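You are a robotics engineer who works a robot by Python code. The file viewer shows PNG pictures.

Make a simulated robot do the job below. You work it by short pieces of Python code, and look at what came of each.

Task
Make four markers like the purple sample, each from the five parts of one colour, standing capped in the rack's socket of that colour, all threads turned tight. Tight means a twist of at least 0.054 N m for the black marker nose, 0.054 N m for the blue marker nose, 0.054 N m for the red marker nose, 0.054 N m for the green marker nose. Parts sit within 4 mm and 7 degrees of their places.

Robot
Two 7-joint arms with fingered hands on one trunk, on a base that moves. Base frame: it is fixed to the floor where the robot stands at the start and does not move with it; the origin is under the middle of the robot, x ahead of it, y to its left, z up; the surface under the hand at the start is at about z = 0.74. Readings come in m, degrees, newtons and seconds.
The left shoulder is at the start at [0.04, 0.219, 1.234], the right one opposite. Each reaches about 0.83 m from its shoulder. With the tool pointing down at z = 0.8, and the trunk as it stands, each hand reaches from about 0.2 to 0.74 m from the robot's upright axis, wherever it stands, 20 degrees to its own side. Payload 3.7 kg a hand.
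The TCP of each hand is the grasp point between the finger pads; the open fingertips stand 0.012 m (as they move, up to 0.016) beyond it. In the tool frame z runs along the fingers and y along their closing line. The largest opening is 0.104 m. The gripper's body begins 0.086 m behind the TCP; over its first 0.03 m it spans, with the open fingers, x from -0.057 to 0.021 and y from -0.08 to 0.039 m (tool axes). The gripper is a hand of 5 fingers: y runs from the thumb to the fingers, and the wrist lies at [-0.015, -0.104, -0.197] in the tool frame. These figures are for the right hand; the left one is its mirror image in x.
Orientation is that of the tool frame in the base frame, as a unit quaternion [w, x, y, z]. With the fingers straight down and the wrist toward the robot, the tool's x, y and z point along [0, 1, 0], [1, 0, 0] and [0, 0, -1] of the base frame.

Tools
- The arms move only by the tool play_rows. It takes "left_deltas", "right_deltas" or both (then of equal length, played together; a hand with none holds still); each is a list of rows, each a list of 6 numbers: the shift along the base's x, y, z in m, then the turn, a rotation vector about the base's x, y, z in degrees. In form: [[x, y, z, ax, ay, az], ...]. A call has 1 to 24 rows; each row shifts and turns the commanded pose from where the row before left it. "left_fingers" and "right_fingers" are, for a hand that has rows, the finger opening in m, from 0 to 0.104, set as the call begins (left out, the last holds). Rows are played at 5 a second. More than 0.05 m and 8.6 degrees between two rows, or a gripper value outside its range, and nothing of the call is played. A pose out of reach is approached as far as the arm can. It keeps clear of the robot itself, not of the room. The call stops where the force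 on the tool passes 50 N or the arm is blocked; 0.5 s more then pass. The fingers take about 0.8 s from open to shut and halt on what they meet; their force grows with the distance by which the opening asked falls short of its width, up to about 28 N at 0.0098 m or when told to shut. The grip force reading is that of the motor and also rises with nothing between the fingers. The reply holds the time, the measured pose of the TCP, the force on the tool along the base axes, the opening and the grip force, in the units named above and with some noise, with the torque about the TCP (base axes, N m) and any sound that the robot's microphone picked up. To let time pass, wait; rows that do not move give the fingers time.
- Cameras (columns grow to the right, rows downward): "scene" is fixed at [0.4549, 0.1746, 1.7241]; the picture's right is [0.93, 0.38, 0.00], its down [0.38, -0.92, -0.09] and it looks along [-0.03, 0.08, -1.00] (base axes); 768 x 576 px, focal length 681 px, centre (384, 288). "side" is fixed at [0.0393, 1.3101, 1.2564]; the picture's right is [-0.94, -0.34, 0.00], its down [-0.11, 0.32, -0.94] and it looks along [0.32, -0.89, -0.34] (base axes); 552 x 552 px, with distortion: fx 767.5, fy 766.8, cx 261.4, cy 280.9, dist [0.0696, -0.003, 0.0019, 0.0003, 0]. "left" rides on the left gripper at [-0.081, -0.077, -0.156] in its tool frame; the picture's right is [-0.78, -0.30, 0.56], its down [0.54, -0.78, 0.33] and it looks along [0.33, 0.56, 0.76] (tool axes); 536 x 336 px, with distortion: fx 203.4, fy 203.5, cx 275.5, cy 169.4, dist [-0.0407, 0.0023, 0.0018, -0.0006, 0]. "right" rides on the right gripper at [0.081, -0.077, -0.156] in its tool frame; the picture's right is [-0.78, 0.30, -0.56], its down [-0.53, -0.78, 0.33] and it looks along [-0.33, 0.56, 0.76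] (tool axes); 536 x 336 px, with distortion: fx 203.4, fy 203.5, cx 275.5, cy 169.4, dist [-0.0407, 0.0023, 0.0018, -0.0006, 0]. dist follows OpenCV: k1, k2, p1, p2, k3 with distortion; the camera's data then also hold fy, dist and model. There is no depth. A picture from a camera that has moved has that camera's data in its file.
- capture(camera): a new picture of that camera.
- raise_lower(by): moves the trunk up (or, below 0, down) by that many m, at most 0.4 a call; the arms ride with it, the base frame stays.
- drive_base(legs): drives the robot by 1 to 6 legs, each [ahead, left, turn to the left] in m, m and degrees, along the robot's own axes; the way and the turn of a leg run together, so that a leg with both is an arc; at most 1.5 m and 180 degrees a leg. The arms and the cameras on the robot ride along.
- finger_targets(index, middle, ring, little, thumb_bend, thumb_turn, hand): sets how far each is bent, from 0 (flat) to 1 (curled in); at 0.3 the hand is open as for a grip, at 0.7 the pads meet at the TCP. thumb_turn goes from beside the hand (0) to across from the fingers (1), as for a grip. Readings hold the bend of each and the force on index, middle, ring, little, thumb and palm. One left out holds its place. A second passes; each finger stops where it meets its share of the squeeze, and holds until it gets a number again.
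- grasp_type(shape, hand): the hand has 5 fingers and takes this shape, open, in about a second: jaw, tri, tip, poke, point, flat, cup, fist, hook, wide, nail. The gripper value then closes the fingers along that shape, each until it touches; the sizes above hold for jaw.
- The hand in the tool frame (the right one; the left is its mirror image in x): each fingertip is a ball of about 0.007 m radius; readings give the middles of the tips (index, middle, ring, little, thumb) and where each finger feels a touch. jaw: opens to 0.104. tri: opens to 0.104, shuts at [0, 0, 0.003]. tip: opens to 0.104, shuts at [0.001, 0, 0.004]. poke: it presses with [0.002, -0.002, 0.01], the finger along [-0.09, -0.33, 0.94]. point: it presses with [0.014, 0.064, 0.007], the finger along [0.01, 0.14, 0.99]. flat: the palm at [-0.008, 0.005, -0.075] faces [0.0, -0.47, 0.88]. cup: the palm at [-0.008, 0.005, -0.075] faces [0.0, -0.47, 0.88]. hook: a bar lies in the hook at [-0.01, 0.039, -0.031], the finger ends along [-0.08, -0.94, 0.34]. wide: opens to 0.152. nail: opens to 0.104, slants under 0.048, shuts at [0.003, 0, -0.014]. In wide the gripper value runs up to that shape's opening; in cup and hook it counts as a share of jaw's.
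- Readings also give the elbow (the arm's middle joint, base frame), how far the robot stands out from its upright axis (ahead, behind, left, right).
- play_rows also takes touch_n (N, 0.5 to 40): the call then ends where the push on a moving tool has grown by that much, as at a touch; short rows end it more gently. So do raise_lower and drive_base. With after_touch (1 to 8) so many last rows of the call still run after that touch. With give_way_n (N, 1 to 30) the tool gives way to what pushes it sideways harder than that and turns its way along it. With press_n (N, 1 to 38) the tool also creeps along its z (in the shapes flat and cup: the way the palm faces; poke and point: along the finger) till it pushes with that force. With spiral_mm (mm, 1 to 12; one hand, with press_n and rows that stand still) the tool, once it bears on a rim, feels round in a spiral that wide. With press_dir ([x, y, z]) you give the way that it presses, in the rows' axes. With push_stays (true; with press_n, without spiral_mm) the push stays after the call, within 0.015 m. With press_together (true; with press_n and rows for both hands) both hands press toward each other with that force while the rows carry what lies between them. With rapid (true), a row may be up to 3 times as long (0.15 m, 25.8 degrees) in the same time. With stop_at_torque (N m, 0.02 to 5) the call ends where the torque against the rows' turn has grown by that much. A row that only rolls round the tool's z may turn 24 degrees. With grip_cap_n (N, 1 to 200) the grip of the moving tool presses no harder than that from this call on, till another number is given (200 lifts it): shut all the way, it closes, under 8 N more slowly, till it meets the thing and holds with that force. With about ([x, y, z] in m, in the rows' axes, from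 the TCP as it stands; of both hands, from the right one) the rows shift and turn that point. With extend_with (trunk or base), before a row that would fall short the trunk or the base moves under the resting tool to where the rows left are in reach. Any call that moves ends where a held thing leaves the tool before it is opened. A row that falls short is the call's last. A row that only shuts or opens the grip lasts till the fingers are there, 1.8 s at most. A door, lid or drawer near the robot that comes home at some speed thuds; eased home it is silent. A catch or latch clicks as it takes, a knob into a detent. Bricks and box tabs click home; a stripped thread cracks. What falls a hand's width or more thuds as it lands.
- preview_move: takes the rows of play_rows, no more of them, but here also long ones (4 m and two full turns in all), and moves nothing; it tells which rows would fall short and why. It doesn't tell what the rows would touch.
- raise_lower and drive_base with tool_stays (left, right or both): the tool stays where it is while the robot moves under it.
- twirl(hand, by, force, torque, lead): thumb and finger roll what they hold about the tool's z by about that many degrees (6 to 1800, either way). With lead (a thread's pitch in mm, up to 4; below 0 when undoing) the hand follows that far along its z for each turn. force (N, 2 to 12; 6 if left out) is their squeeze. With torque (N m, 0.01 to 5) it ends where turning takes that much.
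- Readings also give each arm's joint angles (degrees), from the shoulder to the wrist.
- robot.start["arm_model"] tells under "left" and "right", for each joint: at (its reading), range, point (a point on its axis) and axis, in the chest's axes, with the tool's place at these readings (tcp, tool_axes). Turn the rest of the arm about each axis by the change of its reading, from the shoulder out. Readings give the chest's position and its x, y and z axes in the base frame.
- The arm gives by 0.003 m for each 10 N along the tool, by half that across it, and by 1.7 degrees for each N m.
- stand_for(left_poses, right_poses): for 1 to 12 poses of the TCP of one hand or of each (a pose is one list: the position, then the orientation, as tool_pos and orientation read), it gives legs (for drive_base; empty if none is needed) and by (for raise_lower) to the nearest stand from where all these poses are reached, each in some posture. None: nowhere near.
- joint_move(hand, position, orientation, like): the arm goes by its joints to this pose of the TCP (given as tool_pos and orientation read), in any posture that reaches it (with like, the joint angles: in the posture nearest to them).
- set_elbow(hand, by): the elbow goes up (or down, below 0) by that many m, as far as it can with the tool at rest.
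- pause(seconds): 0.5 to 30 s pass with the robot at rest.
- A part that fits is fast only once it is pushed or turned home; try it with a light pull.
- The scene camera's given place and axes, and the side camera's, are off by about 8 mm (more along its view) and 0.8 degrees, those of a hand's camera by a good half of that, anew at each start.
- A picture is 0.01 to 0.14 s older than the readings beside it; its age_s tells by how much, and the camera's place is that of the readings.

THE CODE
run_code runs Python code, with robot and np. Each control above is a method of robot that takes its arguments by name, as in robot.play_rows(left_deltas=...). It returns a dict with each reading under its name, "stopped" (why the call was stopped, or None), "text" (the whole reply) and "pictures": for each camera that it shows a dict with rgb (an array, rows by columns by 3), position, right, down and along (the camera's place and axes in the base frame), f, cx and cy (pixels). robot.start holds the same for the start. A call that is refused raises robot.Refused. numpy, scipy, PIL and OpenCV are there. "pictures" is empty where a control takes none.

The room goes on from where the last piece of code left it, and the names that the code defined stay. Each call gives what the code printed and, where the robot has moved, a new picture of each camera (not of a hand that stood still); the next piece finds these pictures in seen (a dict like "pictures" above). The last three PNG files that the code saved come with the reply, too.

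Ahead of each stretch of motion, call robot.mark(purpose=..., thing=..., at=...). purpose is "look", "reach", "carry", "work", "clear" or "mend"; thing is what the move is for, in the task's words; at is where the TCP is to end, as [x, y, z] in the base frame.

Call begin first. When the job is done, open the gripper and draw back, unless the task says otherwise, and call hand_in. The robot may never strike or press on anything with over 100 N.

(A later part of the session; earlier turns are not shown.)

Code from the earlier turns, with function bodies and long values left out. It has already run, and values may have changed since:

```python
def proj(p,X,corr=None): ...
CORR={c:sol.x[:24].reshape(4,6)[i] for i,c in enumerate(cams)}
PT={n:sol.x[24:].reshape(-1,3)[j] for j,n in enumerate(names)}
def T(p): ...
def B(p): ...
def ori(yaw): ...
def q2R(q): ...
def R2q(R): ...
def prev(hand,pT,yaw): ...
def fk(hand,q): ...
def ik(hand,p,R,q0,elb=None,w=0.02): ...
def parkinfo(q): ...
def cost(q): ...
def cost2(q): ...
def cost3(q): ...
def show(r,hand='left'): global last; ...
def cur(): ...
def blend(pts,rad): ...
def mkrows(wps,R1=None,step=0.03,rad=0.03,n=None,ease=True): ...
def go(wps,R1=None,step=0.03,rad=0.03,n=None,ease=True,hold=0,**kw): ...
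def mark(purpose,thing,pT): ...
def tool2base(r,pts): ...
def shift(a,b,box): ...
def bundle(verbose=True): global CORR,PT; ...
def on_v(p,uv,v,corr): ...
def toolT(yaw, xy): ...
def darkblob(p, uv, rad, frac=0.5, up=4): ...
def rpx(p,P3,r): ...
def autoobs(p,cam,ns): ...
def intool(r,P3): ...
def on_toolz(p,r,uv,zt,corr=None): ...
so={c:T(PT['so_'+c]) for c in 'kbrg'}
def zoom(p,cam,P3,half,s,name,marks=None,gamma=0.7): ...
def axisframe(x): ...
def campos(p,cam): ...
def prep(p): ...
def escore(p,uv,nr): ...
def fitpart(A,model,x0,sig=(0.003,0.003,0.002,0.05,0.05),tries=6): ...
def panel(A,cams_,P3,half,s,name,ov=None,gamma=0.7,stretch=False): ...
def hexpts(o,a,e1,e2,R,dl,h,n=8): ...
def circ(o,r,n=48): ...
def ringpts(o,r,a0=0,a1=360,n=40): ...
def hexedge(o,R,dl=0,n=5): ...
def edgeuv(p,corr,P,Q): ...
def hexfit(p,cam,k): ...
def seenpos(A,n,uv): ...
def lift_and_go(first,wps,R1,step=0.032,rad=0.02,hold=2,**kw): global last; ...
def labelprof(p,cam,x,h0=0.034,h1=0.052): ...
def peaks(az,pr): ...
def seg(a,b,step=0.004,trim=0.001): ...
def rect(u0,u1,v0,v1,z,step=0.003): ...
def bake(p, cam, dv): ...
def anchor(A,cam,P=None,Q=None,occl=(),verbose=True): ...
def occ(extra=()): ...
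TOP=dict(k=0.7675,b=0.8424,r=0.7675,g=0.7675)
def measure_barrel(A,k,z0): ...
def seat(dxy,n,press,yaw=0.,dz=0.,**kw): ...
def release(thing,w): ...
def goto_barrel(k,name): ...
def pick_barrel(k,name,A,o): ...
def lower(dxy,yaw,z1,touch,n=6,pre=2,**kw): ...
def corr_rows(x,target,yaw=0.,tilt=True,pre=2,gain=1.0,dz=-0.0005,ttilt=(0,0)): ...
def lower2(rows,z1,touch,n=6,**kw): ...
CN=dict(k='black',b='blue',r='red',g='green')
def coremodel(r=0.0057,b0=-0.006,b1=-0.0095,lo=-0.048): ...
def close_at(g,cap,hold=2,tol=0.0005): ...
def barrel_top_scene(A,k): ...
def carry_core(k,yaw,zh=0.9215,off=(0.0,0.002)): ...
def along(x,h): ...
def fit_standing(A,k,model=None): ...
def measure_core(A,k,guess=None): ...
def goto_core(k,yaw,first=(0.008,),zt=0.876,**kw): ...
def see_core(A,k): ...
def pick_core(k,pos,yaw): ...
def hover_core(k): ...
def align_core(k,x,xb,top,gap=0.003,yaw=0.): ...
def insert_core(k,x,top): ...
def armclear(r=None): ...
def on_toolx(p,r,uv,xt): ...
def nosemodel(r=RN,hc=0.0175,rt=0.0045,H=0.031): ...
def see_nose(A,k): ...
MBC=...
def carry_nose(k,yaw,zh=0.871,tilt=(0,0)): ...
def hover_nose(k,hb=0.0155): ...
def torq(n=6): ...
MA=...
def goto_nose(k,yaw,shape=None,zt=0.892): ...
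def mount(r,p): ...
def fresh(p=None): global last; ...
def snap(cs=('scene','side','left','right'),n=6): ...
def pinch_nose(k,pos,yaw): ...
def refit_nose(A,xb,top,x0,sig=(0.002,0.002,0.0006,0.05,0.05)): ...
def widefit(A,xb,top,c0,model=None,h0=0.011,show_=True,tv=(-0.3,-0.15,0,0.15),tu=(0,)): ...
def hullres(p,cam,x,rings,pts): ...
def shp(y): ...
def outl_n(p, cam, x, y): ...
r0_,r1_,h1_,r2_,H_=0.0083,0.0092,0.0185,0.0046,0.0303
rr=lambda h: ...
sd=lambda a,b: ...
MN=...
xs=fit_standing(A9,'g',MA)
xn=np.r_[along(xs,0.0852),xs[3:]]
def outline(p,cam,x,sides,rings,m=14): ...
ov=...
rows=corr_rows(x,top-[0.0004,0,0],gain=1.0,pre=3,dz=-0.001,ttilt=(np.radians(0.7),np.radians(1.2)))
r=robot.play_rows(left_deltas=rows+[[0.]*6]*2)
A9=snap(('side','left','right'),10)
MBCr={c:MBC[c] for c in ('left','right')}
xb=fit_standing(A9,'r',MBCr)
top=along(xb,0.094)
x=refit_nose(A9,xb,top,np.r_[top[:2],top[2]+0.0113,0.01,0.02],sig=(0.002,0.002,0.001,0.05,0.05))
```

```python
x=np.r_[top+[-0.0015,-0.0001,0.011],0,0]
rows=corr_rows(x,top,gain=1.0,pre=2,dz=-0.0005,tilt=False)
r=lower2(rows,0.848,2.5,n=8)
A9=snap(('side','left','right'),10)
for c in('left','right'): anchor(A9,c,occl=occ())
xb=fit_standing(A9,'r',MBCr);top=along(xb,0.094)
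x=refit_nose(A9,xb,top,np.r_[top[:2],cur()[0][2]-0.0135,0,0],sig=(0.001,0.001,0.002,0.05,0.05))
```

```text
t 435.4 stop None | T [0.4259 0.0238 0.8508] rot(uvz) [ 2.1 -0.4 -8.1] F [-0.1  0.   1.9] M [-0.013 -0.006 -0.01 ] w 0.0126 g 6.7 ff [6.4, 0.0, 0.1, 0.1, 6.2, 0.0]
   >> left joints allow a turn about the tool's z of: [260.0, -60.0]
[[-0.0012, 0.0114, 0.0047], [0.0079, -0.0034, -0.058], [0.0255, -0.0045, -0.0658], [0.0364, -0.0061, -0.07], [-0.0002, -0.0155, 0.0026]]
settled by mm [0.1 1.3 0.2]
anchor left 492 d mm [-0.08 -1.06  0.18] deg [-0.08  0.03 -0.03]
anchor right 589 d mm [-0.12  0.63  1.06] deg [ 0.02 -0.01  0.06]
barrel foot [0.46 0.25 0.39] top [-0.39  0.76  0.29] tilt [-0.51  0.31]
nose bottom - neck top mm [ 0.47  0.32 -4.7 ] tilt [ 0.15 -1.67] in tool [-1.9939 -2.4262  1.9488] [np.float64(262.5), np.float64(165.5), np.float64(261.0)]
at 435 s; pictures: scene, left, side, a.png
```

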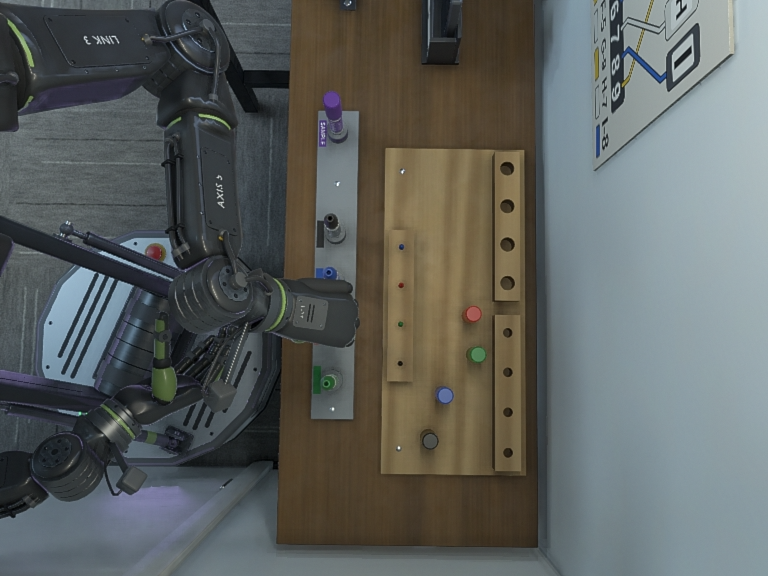

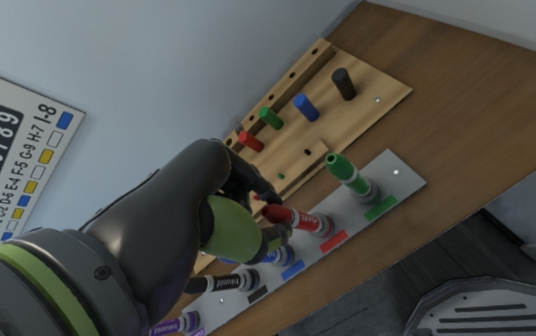

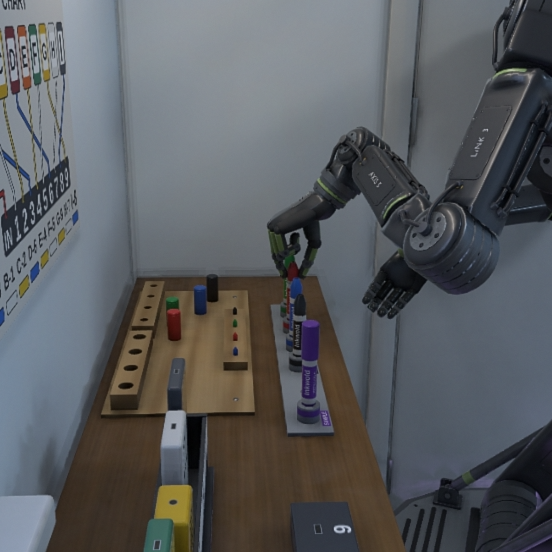

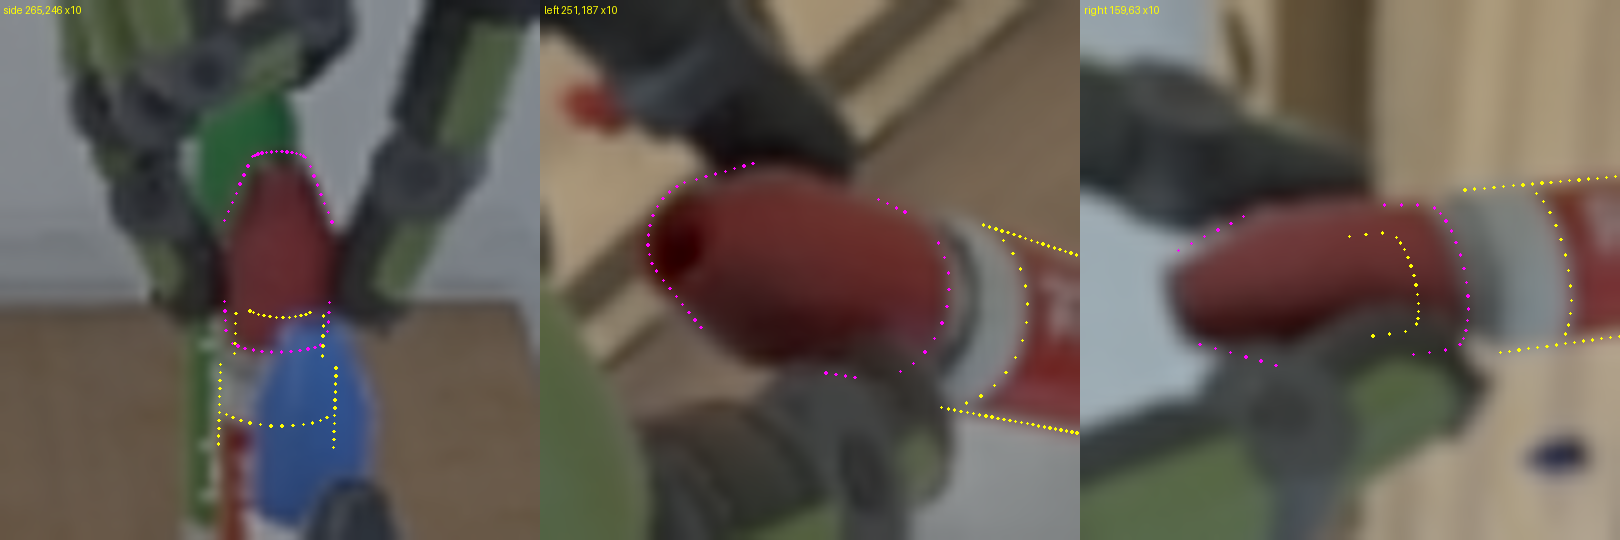

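```python
mark('work','red marker nose',[0.4236,0.0224,0.847])
p0,R0=cur();rv=np.degrees((ori(-8)*R0.inv()).as_rotvec())
d=B(np.array([-0.0020,-0.0014,-0.0015]))
rows=[[0.]*6]+[[float(v) for v in list(d/2)+list(rv/2)]]*2
r=robot.play_rows(left_deltas=rows,left_fingers=0.023);show(r);print(r['left_fingertips'])
r=robot.twirl(hand='left',by=900,force=6,lead=1.5);show(r);print(r['left_fingertips'])
A9=snap(('side','left','right'),10)
for c in('left','right'): anchor(A9,c,occl=occ())
MAr={c:MA[c] for c in ('left','right')}
xb=fit_standing(A9,'r',MAr);top=along(xb,0.094)
x=refit_nose(A9,xb,top,np.r_[top[:2],0.8342,0,0],sig=(0.001,0.001,0.002,0.05,0.05))
```

```text
t 437.1 stop None | T [0.4243 0.023  0.8474] rot(uvz) [ 0.4  0.3 -8.1] F [-0.7  0.2  0. ] M [-0.013  0.048 -0.01 ] w 0.0233 g 0.0 ff [0.0, 0.0, 0.1, 0.0, 0.0, 0.0]
   >> left joints allow a turn about the tool's z of: [260.0, -60.0]
[[0.0002, 0.019, 0.004], [0.0085, -0.0051, -0.0489], [0.0244, -0.006, -0.0557], [0.0369, -0.008, -0.0628], [0.0, -0.0199, 0.0035]]
t 488.7 stop None | T [0.4244 0.0228 0.8466] rot(uvz) [ 0.4  0.3 -8.1] F [-0.9  0.4 -0.2] M [ 0.015 -0.017 -0.01 ] w 0.0209 g 0.2 ff [0.0, 0.1, 0.1, 0.0, 0.0, 0.1]
   >> fingers rolled: 899.0
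   >> strokes: 25
[[-0.0012, 0.0181, 0.0036], [0.0078, -0.0036, -0.0499], [0.024, -0.0065, -0.0578], [0.036, -0.0073, -0.0648], [0.0001, -0.0206, 0.0028]]
settled by mm [-0.5  1.5 -0.9]
anchor left 468 d mm [-0.37 -1.32  0.88] deg [-0.06  0.02 -0.05]
anchor right 589 d mm [-0.1   0.71  0.99] deg [ 0.02 -0.03  0.06]
barrel foot [0.68 0.15 0.51] top [-0.2  -0.15  0.41] tilt [-0.54 -0.18]
nose bottom - neck top mm [ 0.04  0.23 -9.78] tilt [-0.01 -1.19] in tool [-1.8051 -0.6894  1.7046] [np.float64(281.5), np.float64(180.5), np.float64(282.2)]
at 489 s; pictures: scene, left, side, a.png
```

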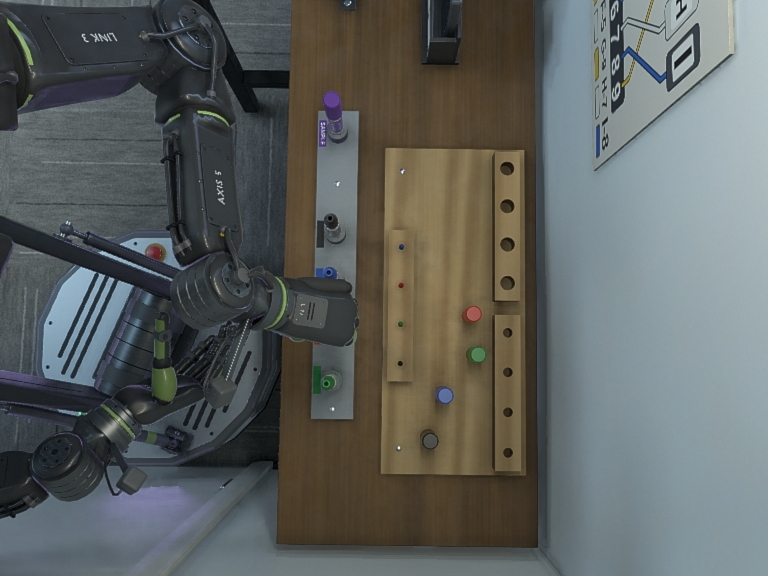

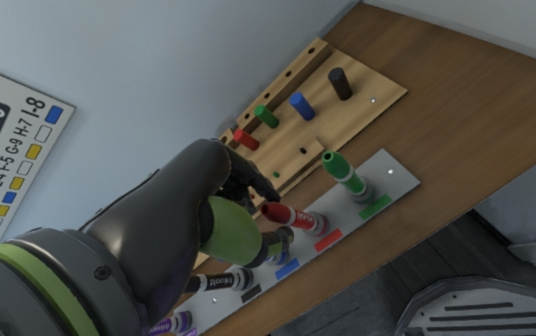

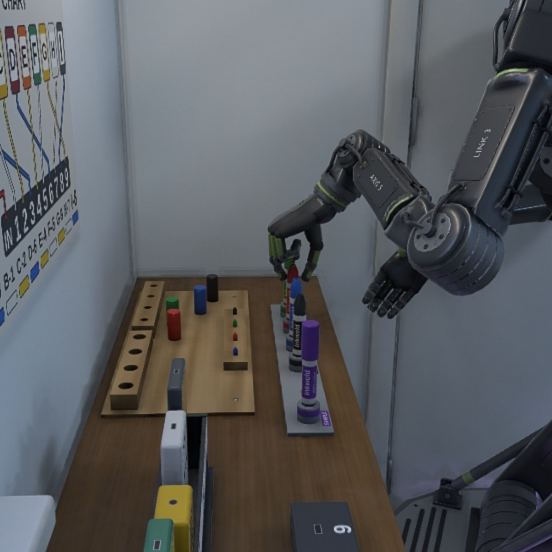

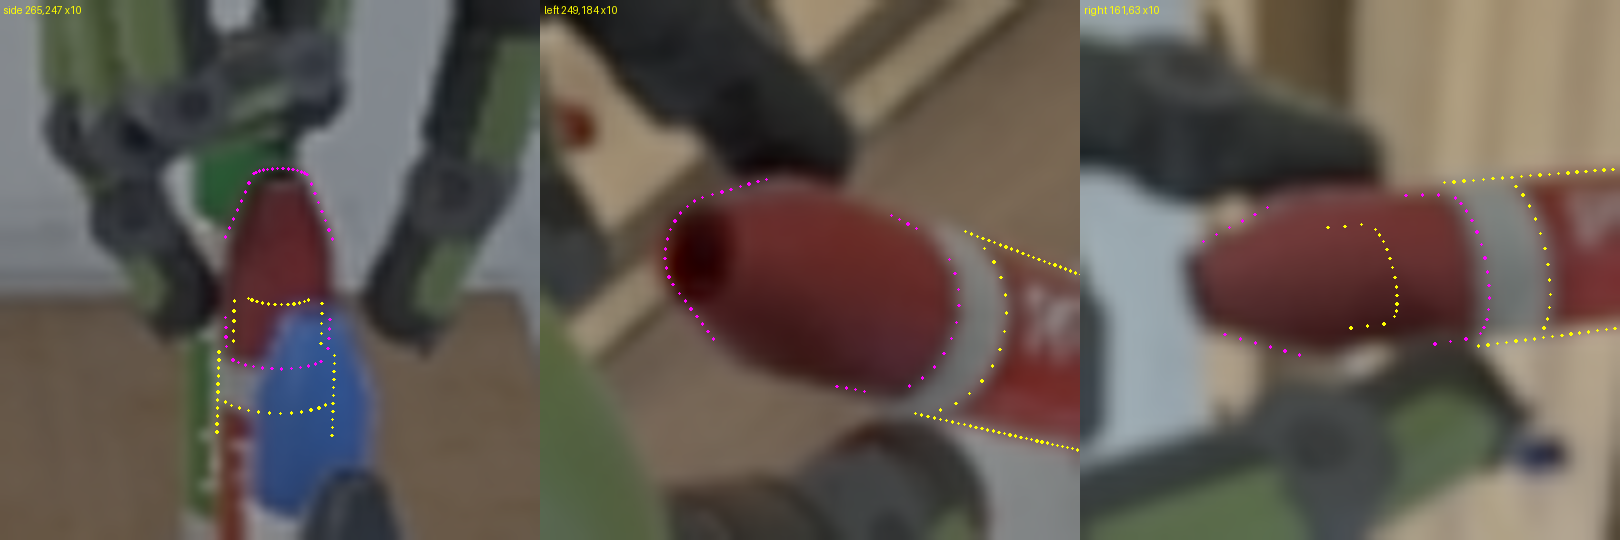

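```python
TOP['r']=0.8645
p0,_=cur()
g=np.array([so['r'][0],so['r'][1],0.8478])-toolT(10,(-0.0007,0.0007))
mark('reach','red marker nose',g)
r=go([[p0[0],p0[1],0.866],[g[0],g[1],0.882]],ori(10),n=5,rad=0.01)
r=robot.grasp_type(shape='tri',hand='left');show(r);print(r['left_fingertips'])
MA={'side':([(0.07,0.0095,0.084,0.0095),(0.0862,rr(0.001),0.1022,rr(0.017)),(0.1047,rr(0.0195),0.1142,rr(0.029))],[(0.077,0.0095,-60,60),(0.0852,0.0083,-60,60)]),
    'right':([(0.032,0.0095,0.084,0.0095),(0.0862,rr(0.001),0.1022,rr(0.017)),(0.1047,rr(0.0195),0.1142,rr(0.029))],[(0.023,0.0095,-60,60),(0.031,0.0095,-60,60),(0.077,0.0095,-60,60),(0.0852,0.0083,-60,60)]),
    'left':([(0.031,0.0095,0.075,0.0095),(0.0862,rr(0.001),0.1022,rr(0.017))],[(0.031,0.0095,-60,60),(0.077,0.0095,-60,60),(0.0852,0.0083,-60,60),(0.1155,0.0025,-180,180)])}
def axis_of(k,cams=('left','right')):
    A=snap(('side','left','right'),8)
    for c in('left','right'): anchor(A,c,occl=occ())
    M={c:MA[c] for c in cams}
    xb=fit_standing(A,k,M)
    ov={c:[((255,0,255),outline(A[c],c,xb,*MA[c])[0])] for c in MA}
    panel(A,['side','left','right'],B(along(xb,0.095)),36,7,'a.png',ov);return A,xb
A,xb=axis_of('r')
```

```text
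t 490.2 stop None | T [0.4215 0.0217 0.884 ] rot(uvz) [-0.4 -0.2 10. ] F [-0.6 -0.2  0.9] M [ 0.026  0.011 -0.02 ] w 0.0217 g 0.1 ff [0.1, 0.0, 0.1, 0.0, 0.0, 0.0]
   >> left joints allow a turn about the tool's z of: [280.0, -30.0]
t 491.1 stop None | T [0.4212 0.0222 0.8839] rot(uvz) [-0.3 -0.1 10. ] F [0.1 0.2 0. ] M [ 0.02   0.024 -0.04 ] w 0.0973 g 0.0 ff [0.0, 0.0, 0.0, 0.1, 0.0, 0.1]
[[-0.0072, 0.0568, 0.0031], [0.0086, 0.0571, 0.005], [0.0254, -0.0074, -0.0557], [0.0359, -0.0096, -0.0622], [0.0005, -0.0578, 0.0019]]
settled by mm [ 1.6  2.1 -0.4]
anchor left 360 d mm [-0.81 -1.94 -0.37] deg [-0.16  0.06 -0.01]
anchor right 589 d mm [-0.16  0.54  1.03] deg [ 0.03 -0.02  0.07]
barrel foot [ 0.5  -0.26  0.75] top [-0.38 -0.11  0.65] tilt [-0.53  0.09]
at 491 s; pictures: scene, left, side, a.png
```

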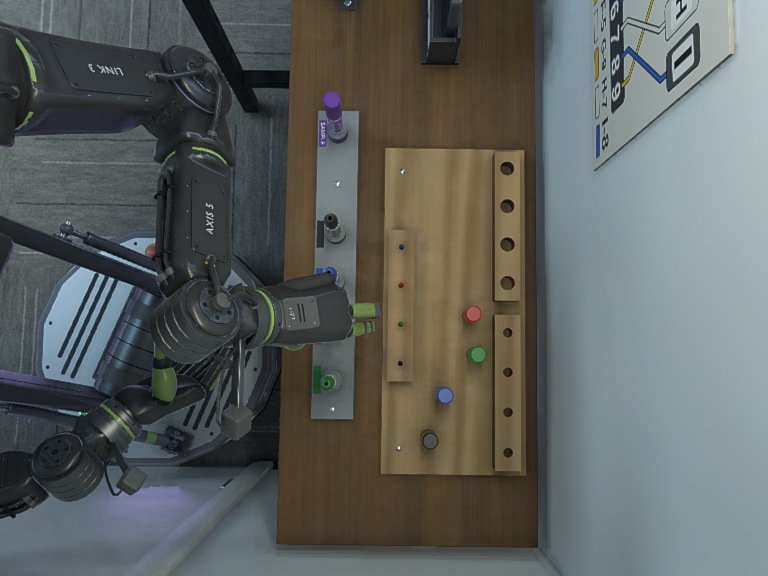

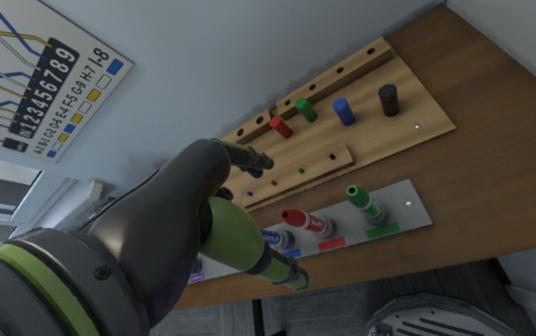

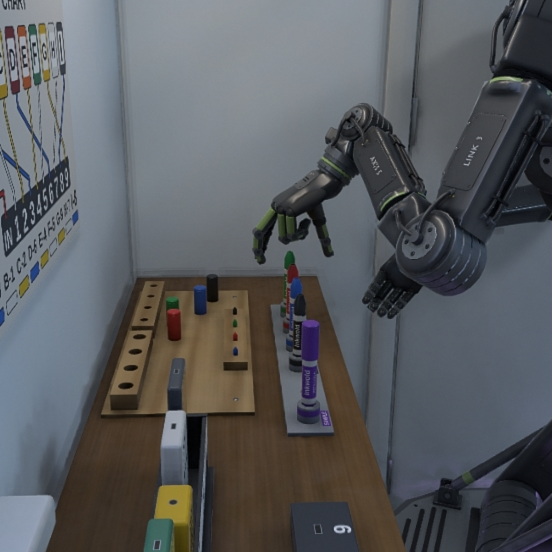

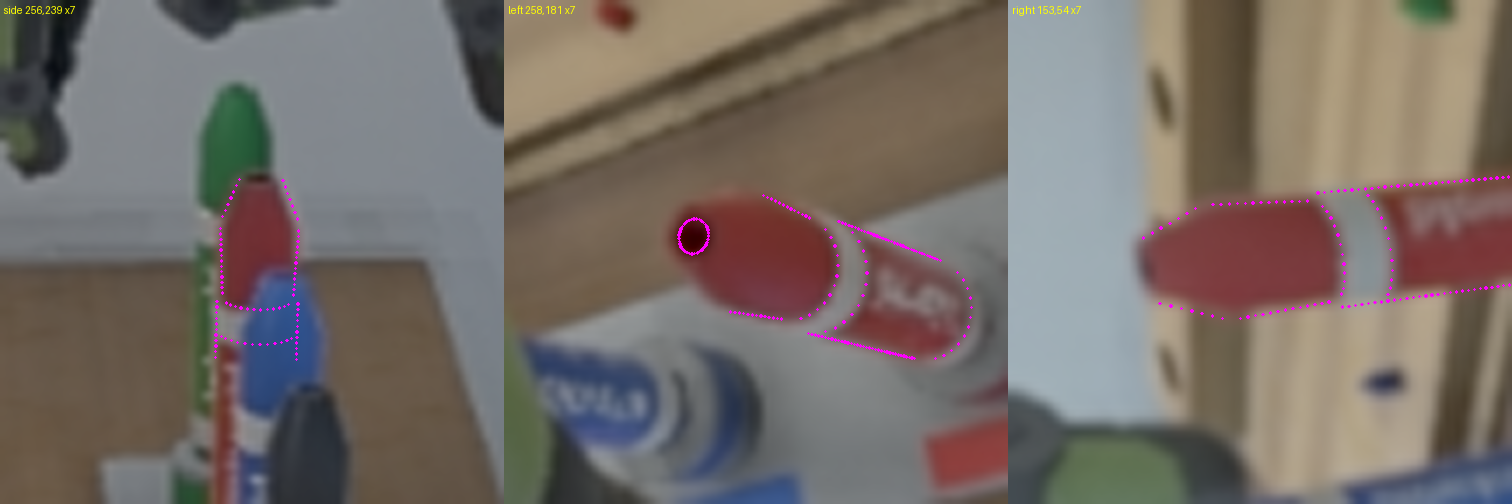

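```python
def tighten(k,A,xb,yaw=10,stop=0.075,approach=True):
    if approach:
        fresh(A['left'])
        g=along(xb,0.095)-toolT(yaw,(-0.0007,0.0007));g[2]=0.8478
        r=go([g],ori(yaw),n=5,left_fingers=0.03)
    else: g=cur()[0]
    mark('work',CN[k]+' marker nose',g)
    r=close_at(cur()[0],14,hold=5)
    r=robot.play_rows(left_deltas=[[0,0,0,0,0,-2.]]*20,stop_at_torque=stop);show(r);print(r['left_fingertips'])
    return torq(4)
tighten('r',A,xb)
```

```text
settled by mm [-1.  -2.4 -0.7]
t 492.7 stop None | T [0.422  0.0251 0.8476] rot(uvz) [ 0.2 -0.1 10.1] F [ 0.6  0.9 -0.4] M [-0.048  0.041  0.   ] w 0.0312 g 1.6 ff [0.0, 0.0, 0.1, 0.0, 0.0, 0.1]
   >> left joints allow a turn about the tool's z of: [280.0, -40.0]
t 494.7 stop None | T [0.4219 0.0249 0.8477] rot(uvz) [ 0.3 -0.2 10.1] F [-0.2 -0.6 -0.5] M [0.007 0.019 0.03 ] w 0.0111 g 9.5 ff [5.4, 3.2, 0.0, 0.1, 8.3, 0.0]
   >> left joints allow a turn about the tool's z of: [280.0, -40.0]
[[-0.0092, 0.0112, 0.0035], [0.0088, 0.0114, 0.003], [0.0248, -0.0064, -0.0624], [0.0368, -0.0074, -0.0684], [0.0004, -0.0139, 0.0034]]
t 497.8 stop stopped in row 9 (left hand): the torque grew by the amount asked; the commanded pose is now the measured one | T [0.4226 0.0252 0.848 ] rot(uvz) [ 0.1 -0.1 -6.4] F [ 1.6 -0.2 -0.8] M [-0.003 -0.063  0.06 ] w 0.0094 g 14.0 ff [8.6, 6.7, 0.1, 0.0, 11.9, 0.1]
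   >> left joints allow a turn about the tool's z of: [260.0, -60.0]
   >> stopped in row 9 (left hand): the torque grew by the amount asked; the commanded pose is now the measured one
[[-0.0091, 0.0125, 0.0057], [0.009, 0.0095, 0.003], [0.0259, -0.0032, -0.0664], [0.0366, -0.0059, -0.0702], [-0.0025, -0.0129, 0.0033]]
torque z 0.118 +- 0.013 [0.09 0.1  0.14 0.14] F [1.62 1.02 0.18]
t 499.8 stop None | T [0.4241 0.0244 0.847 ] rot(uvz) [ 0.1 -0.1 -6.3] F [2.  0.2 0.1] M [ 0.034 -0.024  0.14 ] w 0.0099 g 14.0 ff [8.3, 6.4, 0.0, 0.1, 11.8, 0.1]
at 500 s; pictures: scene, left, side
```

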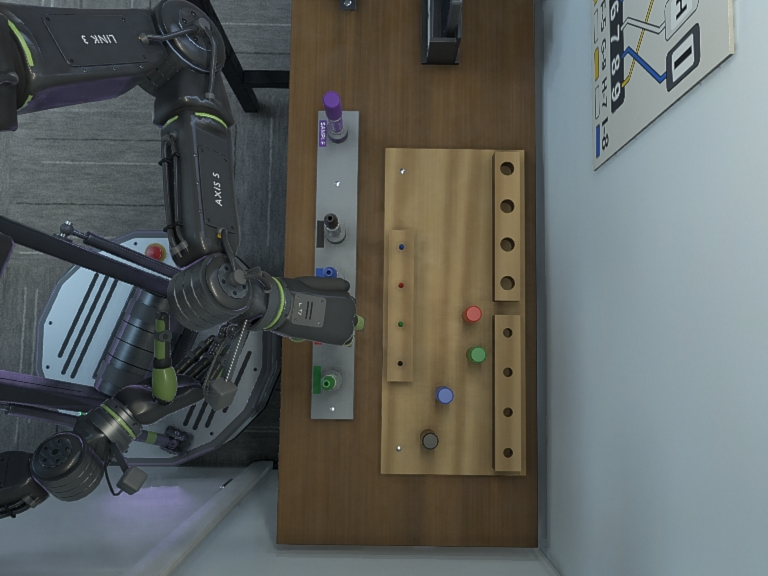

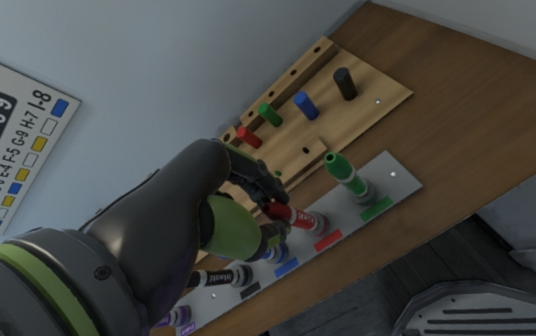

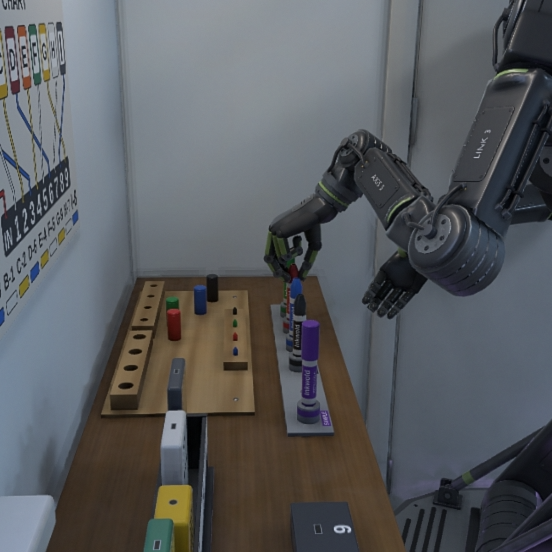

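```python
def hop_tighten(k0,k,yaw=10):
    release(CN[k0]+' marker nose',0.03)
    p0,_=cur();g=np.array([so[k][0],so[k][1],0.8478])-toolT(yaw,(-0.0007,0.0007))
    mark('reach',CN[k]+' marker nose',g)
    r=lift_and_go([0.008,0.014],[[p0[0],p0[1],0.890],[g[0],g[1],0.890],[g[0],g[1],0.868]],ori(yaw),step=0.022,rad=0.015,hold=0)
    r=go([g],ori(yaw),n=3,hold=1)
    return tighten(k,None,None,approach=False)
hop_tighten('r','g')
```

```text
t 501.3 stop None | T [0.4234 0.0243 0.8473] rot(uvz) [ 0.2 -0.  -6.5] F [0.3 0.1 0.4] M [ 0.013  0.006 -0.01 ] w 0.0305 g 0.1 ff [0.1, 0.0, 0.0, 0.1, 0.0, 0.1]
   >> left joints allow a turn about the tool's z of: [260.0, -60.0]
t 503.4 stop None | T [ 0.4221 -0.0482  0.8687] rot(uvz) [ 0.2 -0.4  9.7] F [-0.7  0.1  0.3] M [ 0.019 -0.007 -0.01 ] w 0.0305 g 0.1 ff [0.1, 0.0, 0.1, 0.1, 0.1, 0.1]
   >> left joints allow a turn about the tool's z of: [280.0, -20.0]
t 504.5 stop None | T [ 0.4226 -0.0471  0.8481] rot(uvz) [-0.3  0.4 10.1] F [ 0.5  0.  -0.8] M [ 0.007  0.019 -0.02 ] w 0.0305 g 0.1 ff [0.1, 0.1, 0.0, 0.1, 0.0, 0.0]
   >> left joints allow a turn about the tool's z of: [270.0, -30.0]
t 506.8 stop None | T [ 0.4227 -0.0471  0.8483] rot(uvz) [-0.4  0.3 10.1] F [ 1.2  0.2 -0.1] M [-0.013 -0.006  0.04 ] w 0.0091 g 12.6 ff [6.9, 7.0, 0.1, 0.0, 10.5, 0.0]
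   >> left joints allow a turn about the tool's z of: [270.0, -30.0]
[[-0.0097, 0.0102, 0.0042], [0.0088, 0.0119, 0.0041], [0.0247, -0.0057, -0.0635], [0.0359, -0.0072, -0.0708], [-0.0008, -0.0131, 0.0026]]
t 509.3 stop stopped in row 8 (left hand): the torque grew by the amount asked; the commanded pose is now the measured one | T [ 0.4224 -0.0464  0.8485] rot(uvz) [-0.1  0.1 -3.4] F [ 1.9  0.1 -0.5] M [-0.017 -0.015  0.08 ] w 0.0083 g 15.0 ff [7.7, 8.8, 0.0, 0.0, 12.8, 0.0]
   >> left joints allow a turn about the tool's z of: [260.0, -40.0]
   >> stopped in row 8 (left hand): the torque grew by the amount asked; the commanded pose is now the measured one
[[-0.0089, 0.0109, 0.0047], [0.0094, 0.0116, 0.0036], [0.025, -0.0056, -0.066], [0.0363, -0.0059, -0.0718], [-0.0019, -0.0117, 0.0032]]
torque z 0.078 +- 0.011 [0.05 0.07 0.1  0.09] F [ 1.92 -0.3   0.25]
t 511.3 stop None | T [ 0.4224 -0.0466  0.8484] rot(uvz) [-0.1  0.1 -3.4] F [ 1.4 -1.9  0.3] M [ 0.058 -0.044  0.09 ] w 0.0092 g 14.0 ff [7.3, 10.0, 0.1, 0.0, 13.0, 0.0]
at 511 s; pictures: scene, left, side
```

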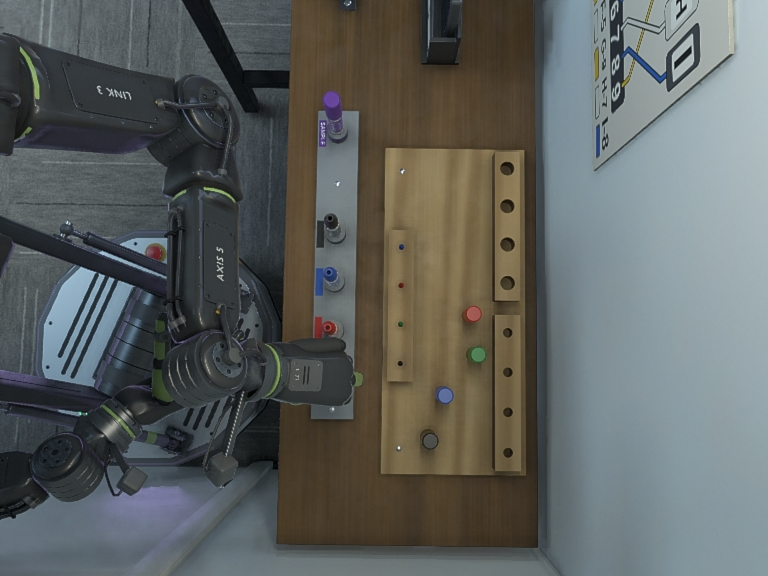

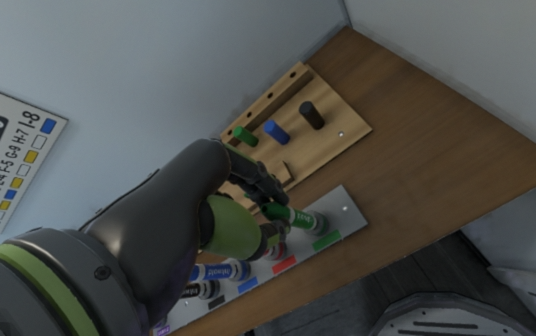

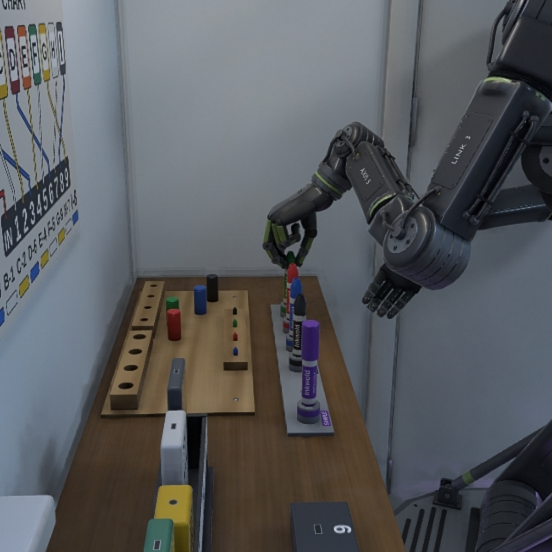

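```python
r=robot.play_rows(left_deltas=[[0,0,0,0,0,-1.]]*3);show(r)
torq(4)
```

```text
t 512.1 stop None | T [ 0.4224 -0.0469  0.8484] rot(uvz) [ 0.1 -0.1 -6.1] F [ 2.  -0.8 -1.1] M [ 0.019 -0.061  0.13 ] w 0.0093 g 13.5 ff [7.3, 10.4, 0.1, 0.1, 13.1, 0.1]
   >> left joints allow a turn about the tool's z of: [260.0, -50.0]
torque z 0.092 +- 0.014 [0.06 0.09 0.09 0.13] F [2.22 0.2  0.22]
t 514.1 stop None | T [ 0.4225 -0.047   0.8485] rot(uvz) [ 0.1 -0.1 -6.2] F [ 2.9 -0.8  0. ] M [ 0.002 -0.022  0.13 ] w 0.0086 g 14.3 ff [6.6, 10.1, 0.1, 0.0, 12.5, 0.1]
at 514 s; pictures: scene, side
```

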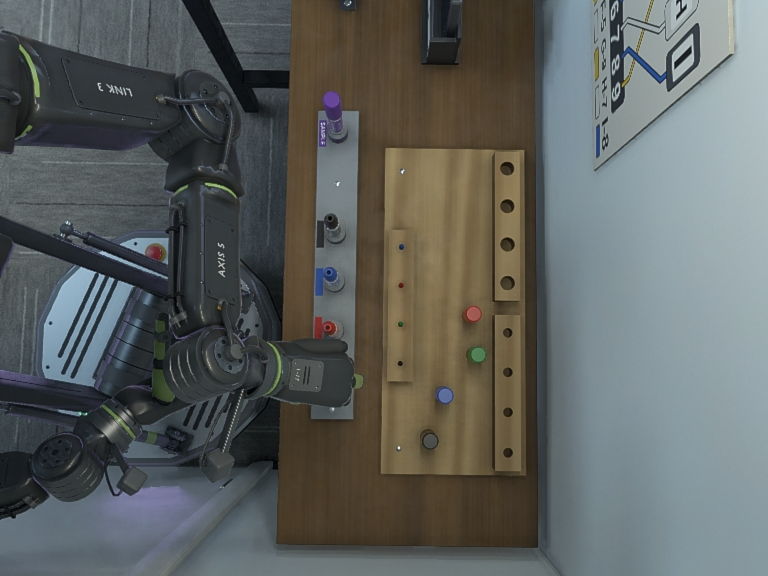

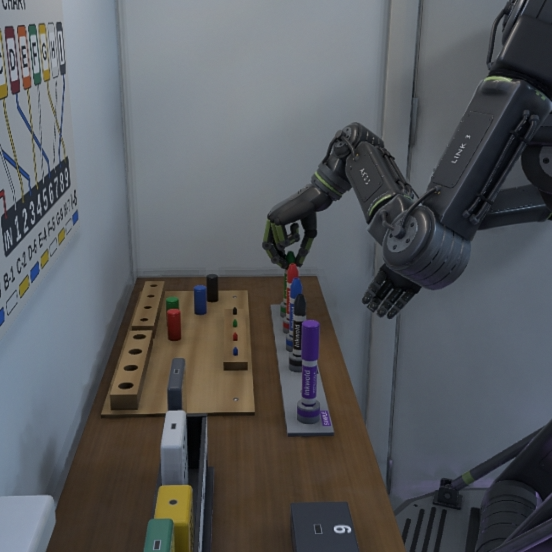

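```python
def tighten(k,A,xb,yaw=10,stop=0.085,approach=True):
    mark('work',CN[k]+' marker nose',cur()[0])
    r=close_at(cur()[0],14,hold=5)
    r=robot.play_rows(left_deltas=[[0,0,0,0,0,-2.]]*20,stop_at_torque=stop);show(r);print(r['left_fingertips'])
    return torq(4)
hop_tighten('g','k');armclear()
```

```text
t 515.6 stop None | T [ 0.4219 -0.0466  0.8476] rot(uvz) [ 0.1  0.1 -6.3] F [-0.3  0.2 -1.1] M [-0.035 -0.008  0.01 ] w 0.0303 g 0.1 ff [0.0, 0.1, 0.0, 0.0, 0.0, 0.1]
   >> left joints allow a turn about the tool's z of: [260.0, -50.0]
t 519.9 stop None | T [0.4238 0.1634 0.8669] rot(uvz) [-0.2 -0.1  9.6] F [ 0.6  1.4 -0.3] M [-0.015 -0.037  0.   ] w 0.0302 g 0.1 ff [0.0, 0.0, 0.0, 0.0, 0.1, 0.0]
   >> left joints allow a turn about the tool's z of: [60.0, -30.0]
t 520.8 stop None | T [0.4206 0.1638 0.8497] rot(uvz) [-0.1 -0.2 10.1] F [-0.3  0.   0.3] M [-0.015  0.017  0.01 ] w 0.0302 g 0.0 ff [0.0, 0.0, 0.1, 0.1, 0.1, 0.0]
   >> left joints allow a turn about the tool's z of: [60.0, -30.0]
t 522.9 stop None | T [0.4204 0.1636 0.8495] rot(uvz) [-0.1 -0.2 10.1] F [ 0.9  0.8 -0.8] M [-0.033 -0.03   0.02 ] w 0.0091 g 9.8 ff [6.3, 3.3, 0.0, 0.0, 9.4, 0.0]
   >> left joints allow a turn about the tool's z of: [60.0, -30.0]
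[[-0.0081, 0.0114, 0.0052], [0.009, 0.0108, 0.0038], [0.0253, -0.0072, -0.0632], [0.0361, -0.0071, -0.0689], [0.0, -0.0134, 0.0028]]
t 526.6 stop stopped in row 9 (left hand): the torque grew by the amount asked; the commanded pose is now the measured one | T [0.4226 0.1629 0.8496] rot(uvz) [-0.1 -0.3 -6.1] F [2.1 0.1 0.4] M [ 0.032 -0.002  0.05 ] w 0.0081 g 14.2 ff [7.6, 8.8, 0.1, 0.1, 12.9, 0.0]
   >> left joints allow a turn about the tool's z of: [50.0, -50.0]
   >> stopped in row 9 (left hand): the torque grew by the amount asked; the commanded pose is now the measured one
[[-0.0108, 0.011, 0.0051], [0.0091, 0.0102, 0.0038], [0.0248, -0.0039, -0.0658], [0.0367, -0.0064, -0.07], [-0.0009, -0.0148, 0.0034]]
torque z 0.11 +- 0.012 [0.08 0.1  0.13 0.13] F [1.82 0.75 0.12]
t 528.6 stop None | T [0.4225 0.1627 0.8497] rot(uvz) [-0.1 -0.3 -6.1] F [1.9 0.7 0.6] M [ 0.035 -0.046  0.13 ] w 0.008 g 14.1 ff [7.3, 10.1, 0.0, 0.0, 13.4, 0.0]
forearm axis to tops [('samp', 0.226), ('k', 0.212), ('b', 0.231), ('r', 0.268), ('g', 0.316)]
at 529 s; pictures: scene, left, side
```

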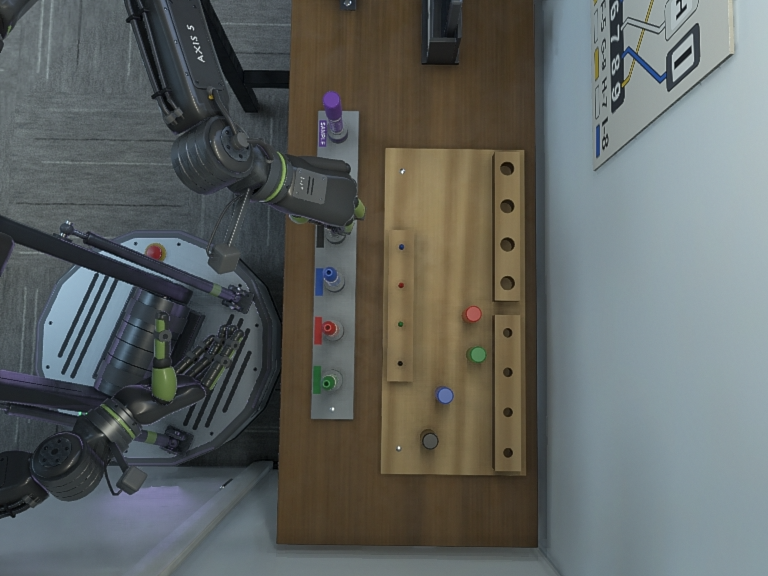

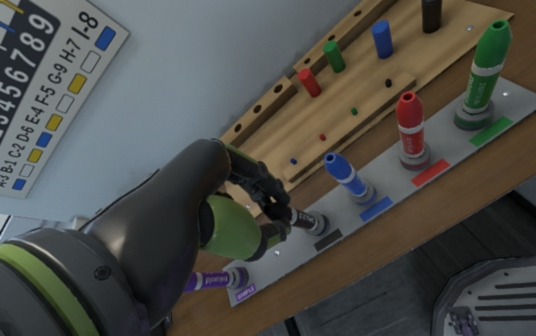

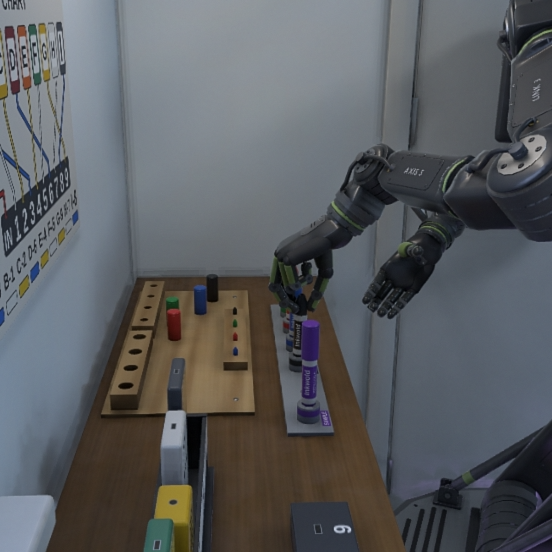

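```python
release('black marker nose',0.03)
p0,_=cur();g=T(PT['ni_b']);g[2]=0.768;YN=-40
mark('reach','blue marker nib',g)
r=lift_and_go([0.008,0.014],[[p0[0],p0[1],0.890],[0.505,0.146,0.885],[g[0],g[1],0.805]],ori(YN),step=0.028,rad=0.03,hold=0)
r=robot.grasp_type(shape='tip',hand='left');show(r);print(r['left_fingertips']);armclear()
A=snap(('side','left','right'),12)
for c in('left','right'): anchor(A,c,occl=occ())
panel(A,['side','left','right'],B(np.r_[g[:2],0.766]),16,17,'a.png',gamma=0.6)
panel(A,['side','left','right'],B(np.r_[T(PT['ni_r'])[:2],0.766]),16,17,'b.png',gamma=0.6)
```

```text
t 530.1 stop None | T [0.421  0.1648 0.8489] rot(uvz) [-0.1 -0.3 -6.2] F [-0.   1.  -0.2] M [-0.022 -0.002 -0.01 ] w 0.0307 g 0.1 ff [0.0, 0.0, 0.0, 0.0, 0.0, 0.0]
   >> left joints allow a turn about the tool's z of: [50.0, -50.0]
t 532.7 stop None | T [0.5205 0.1414 0.8055] rot(uvz) [  0.3   0.  -40. ] F [ 1.1  0.4 -0.4] M [0.002 0.032 0.   ] w 0.0306 g 0.0 ff [0.0, 0.1, 0.1, 0.0, 0.1, 0.0]
   >> left joints allow a turn about the tool's z of: [180.0, -240.0]
t 533.6 stop None | T [0.5207 0.1414 0.8059] rot(uvz) [  0.3   0.  -40. ] F [ 0.6 -0.2 -0.3] M [-0.015  0.017  0.   ] w 0.0987 g 0.1 ff [0.0, 0.0, 0.1, 0.1, 0.1, 0.1]
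[[-0.0016, 0.0591, 0.0019], [0.0085, -0.0041, -0.0425], [0.0249, -0.0074, -0.0546], [0.0359, -0.0075, -0.0624], [0.0004, -0.0595, 0.0012]]
forearm axis to tops [('samp', 0.148), ('k', 0.154), ('b', 0.19), ('r', 0.242), ('g', 0.302)]
settled by mm [-0.5 -0.4  1.3]
anchor left 543 d mm [-0.12 -1.34 -1.46] deg [-0.   -0.01 -0.13]
anchor right 590 d mm [0.02 0.48 0.34] deg [-0.03  0.    0.06]
at 534 s; pictures: scene, left, side, a.png, b.png
```

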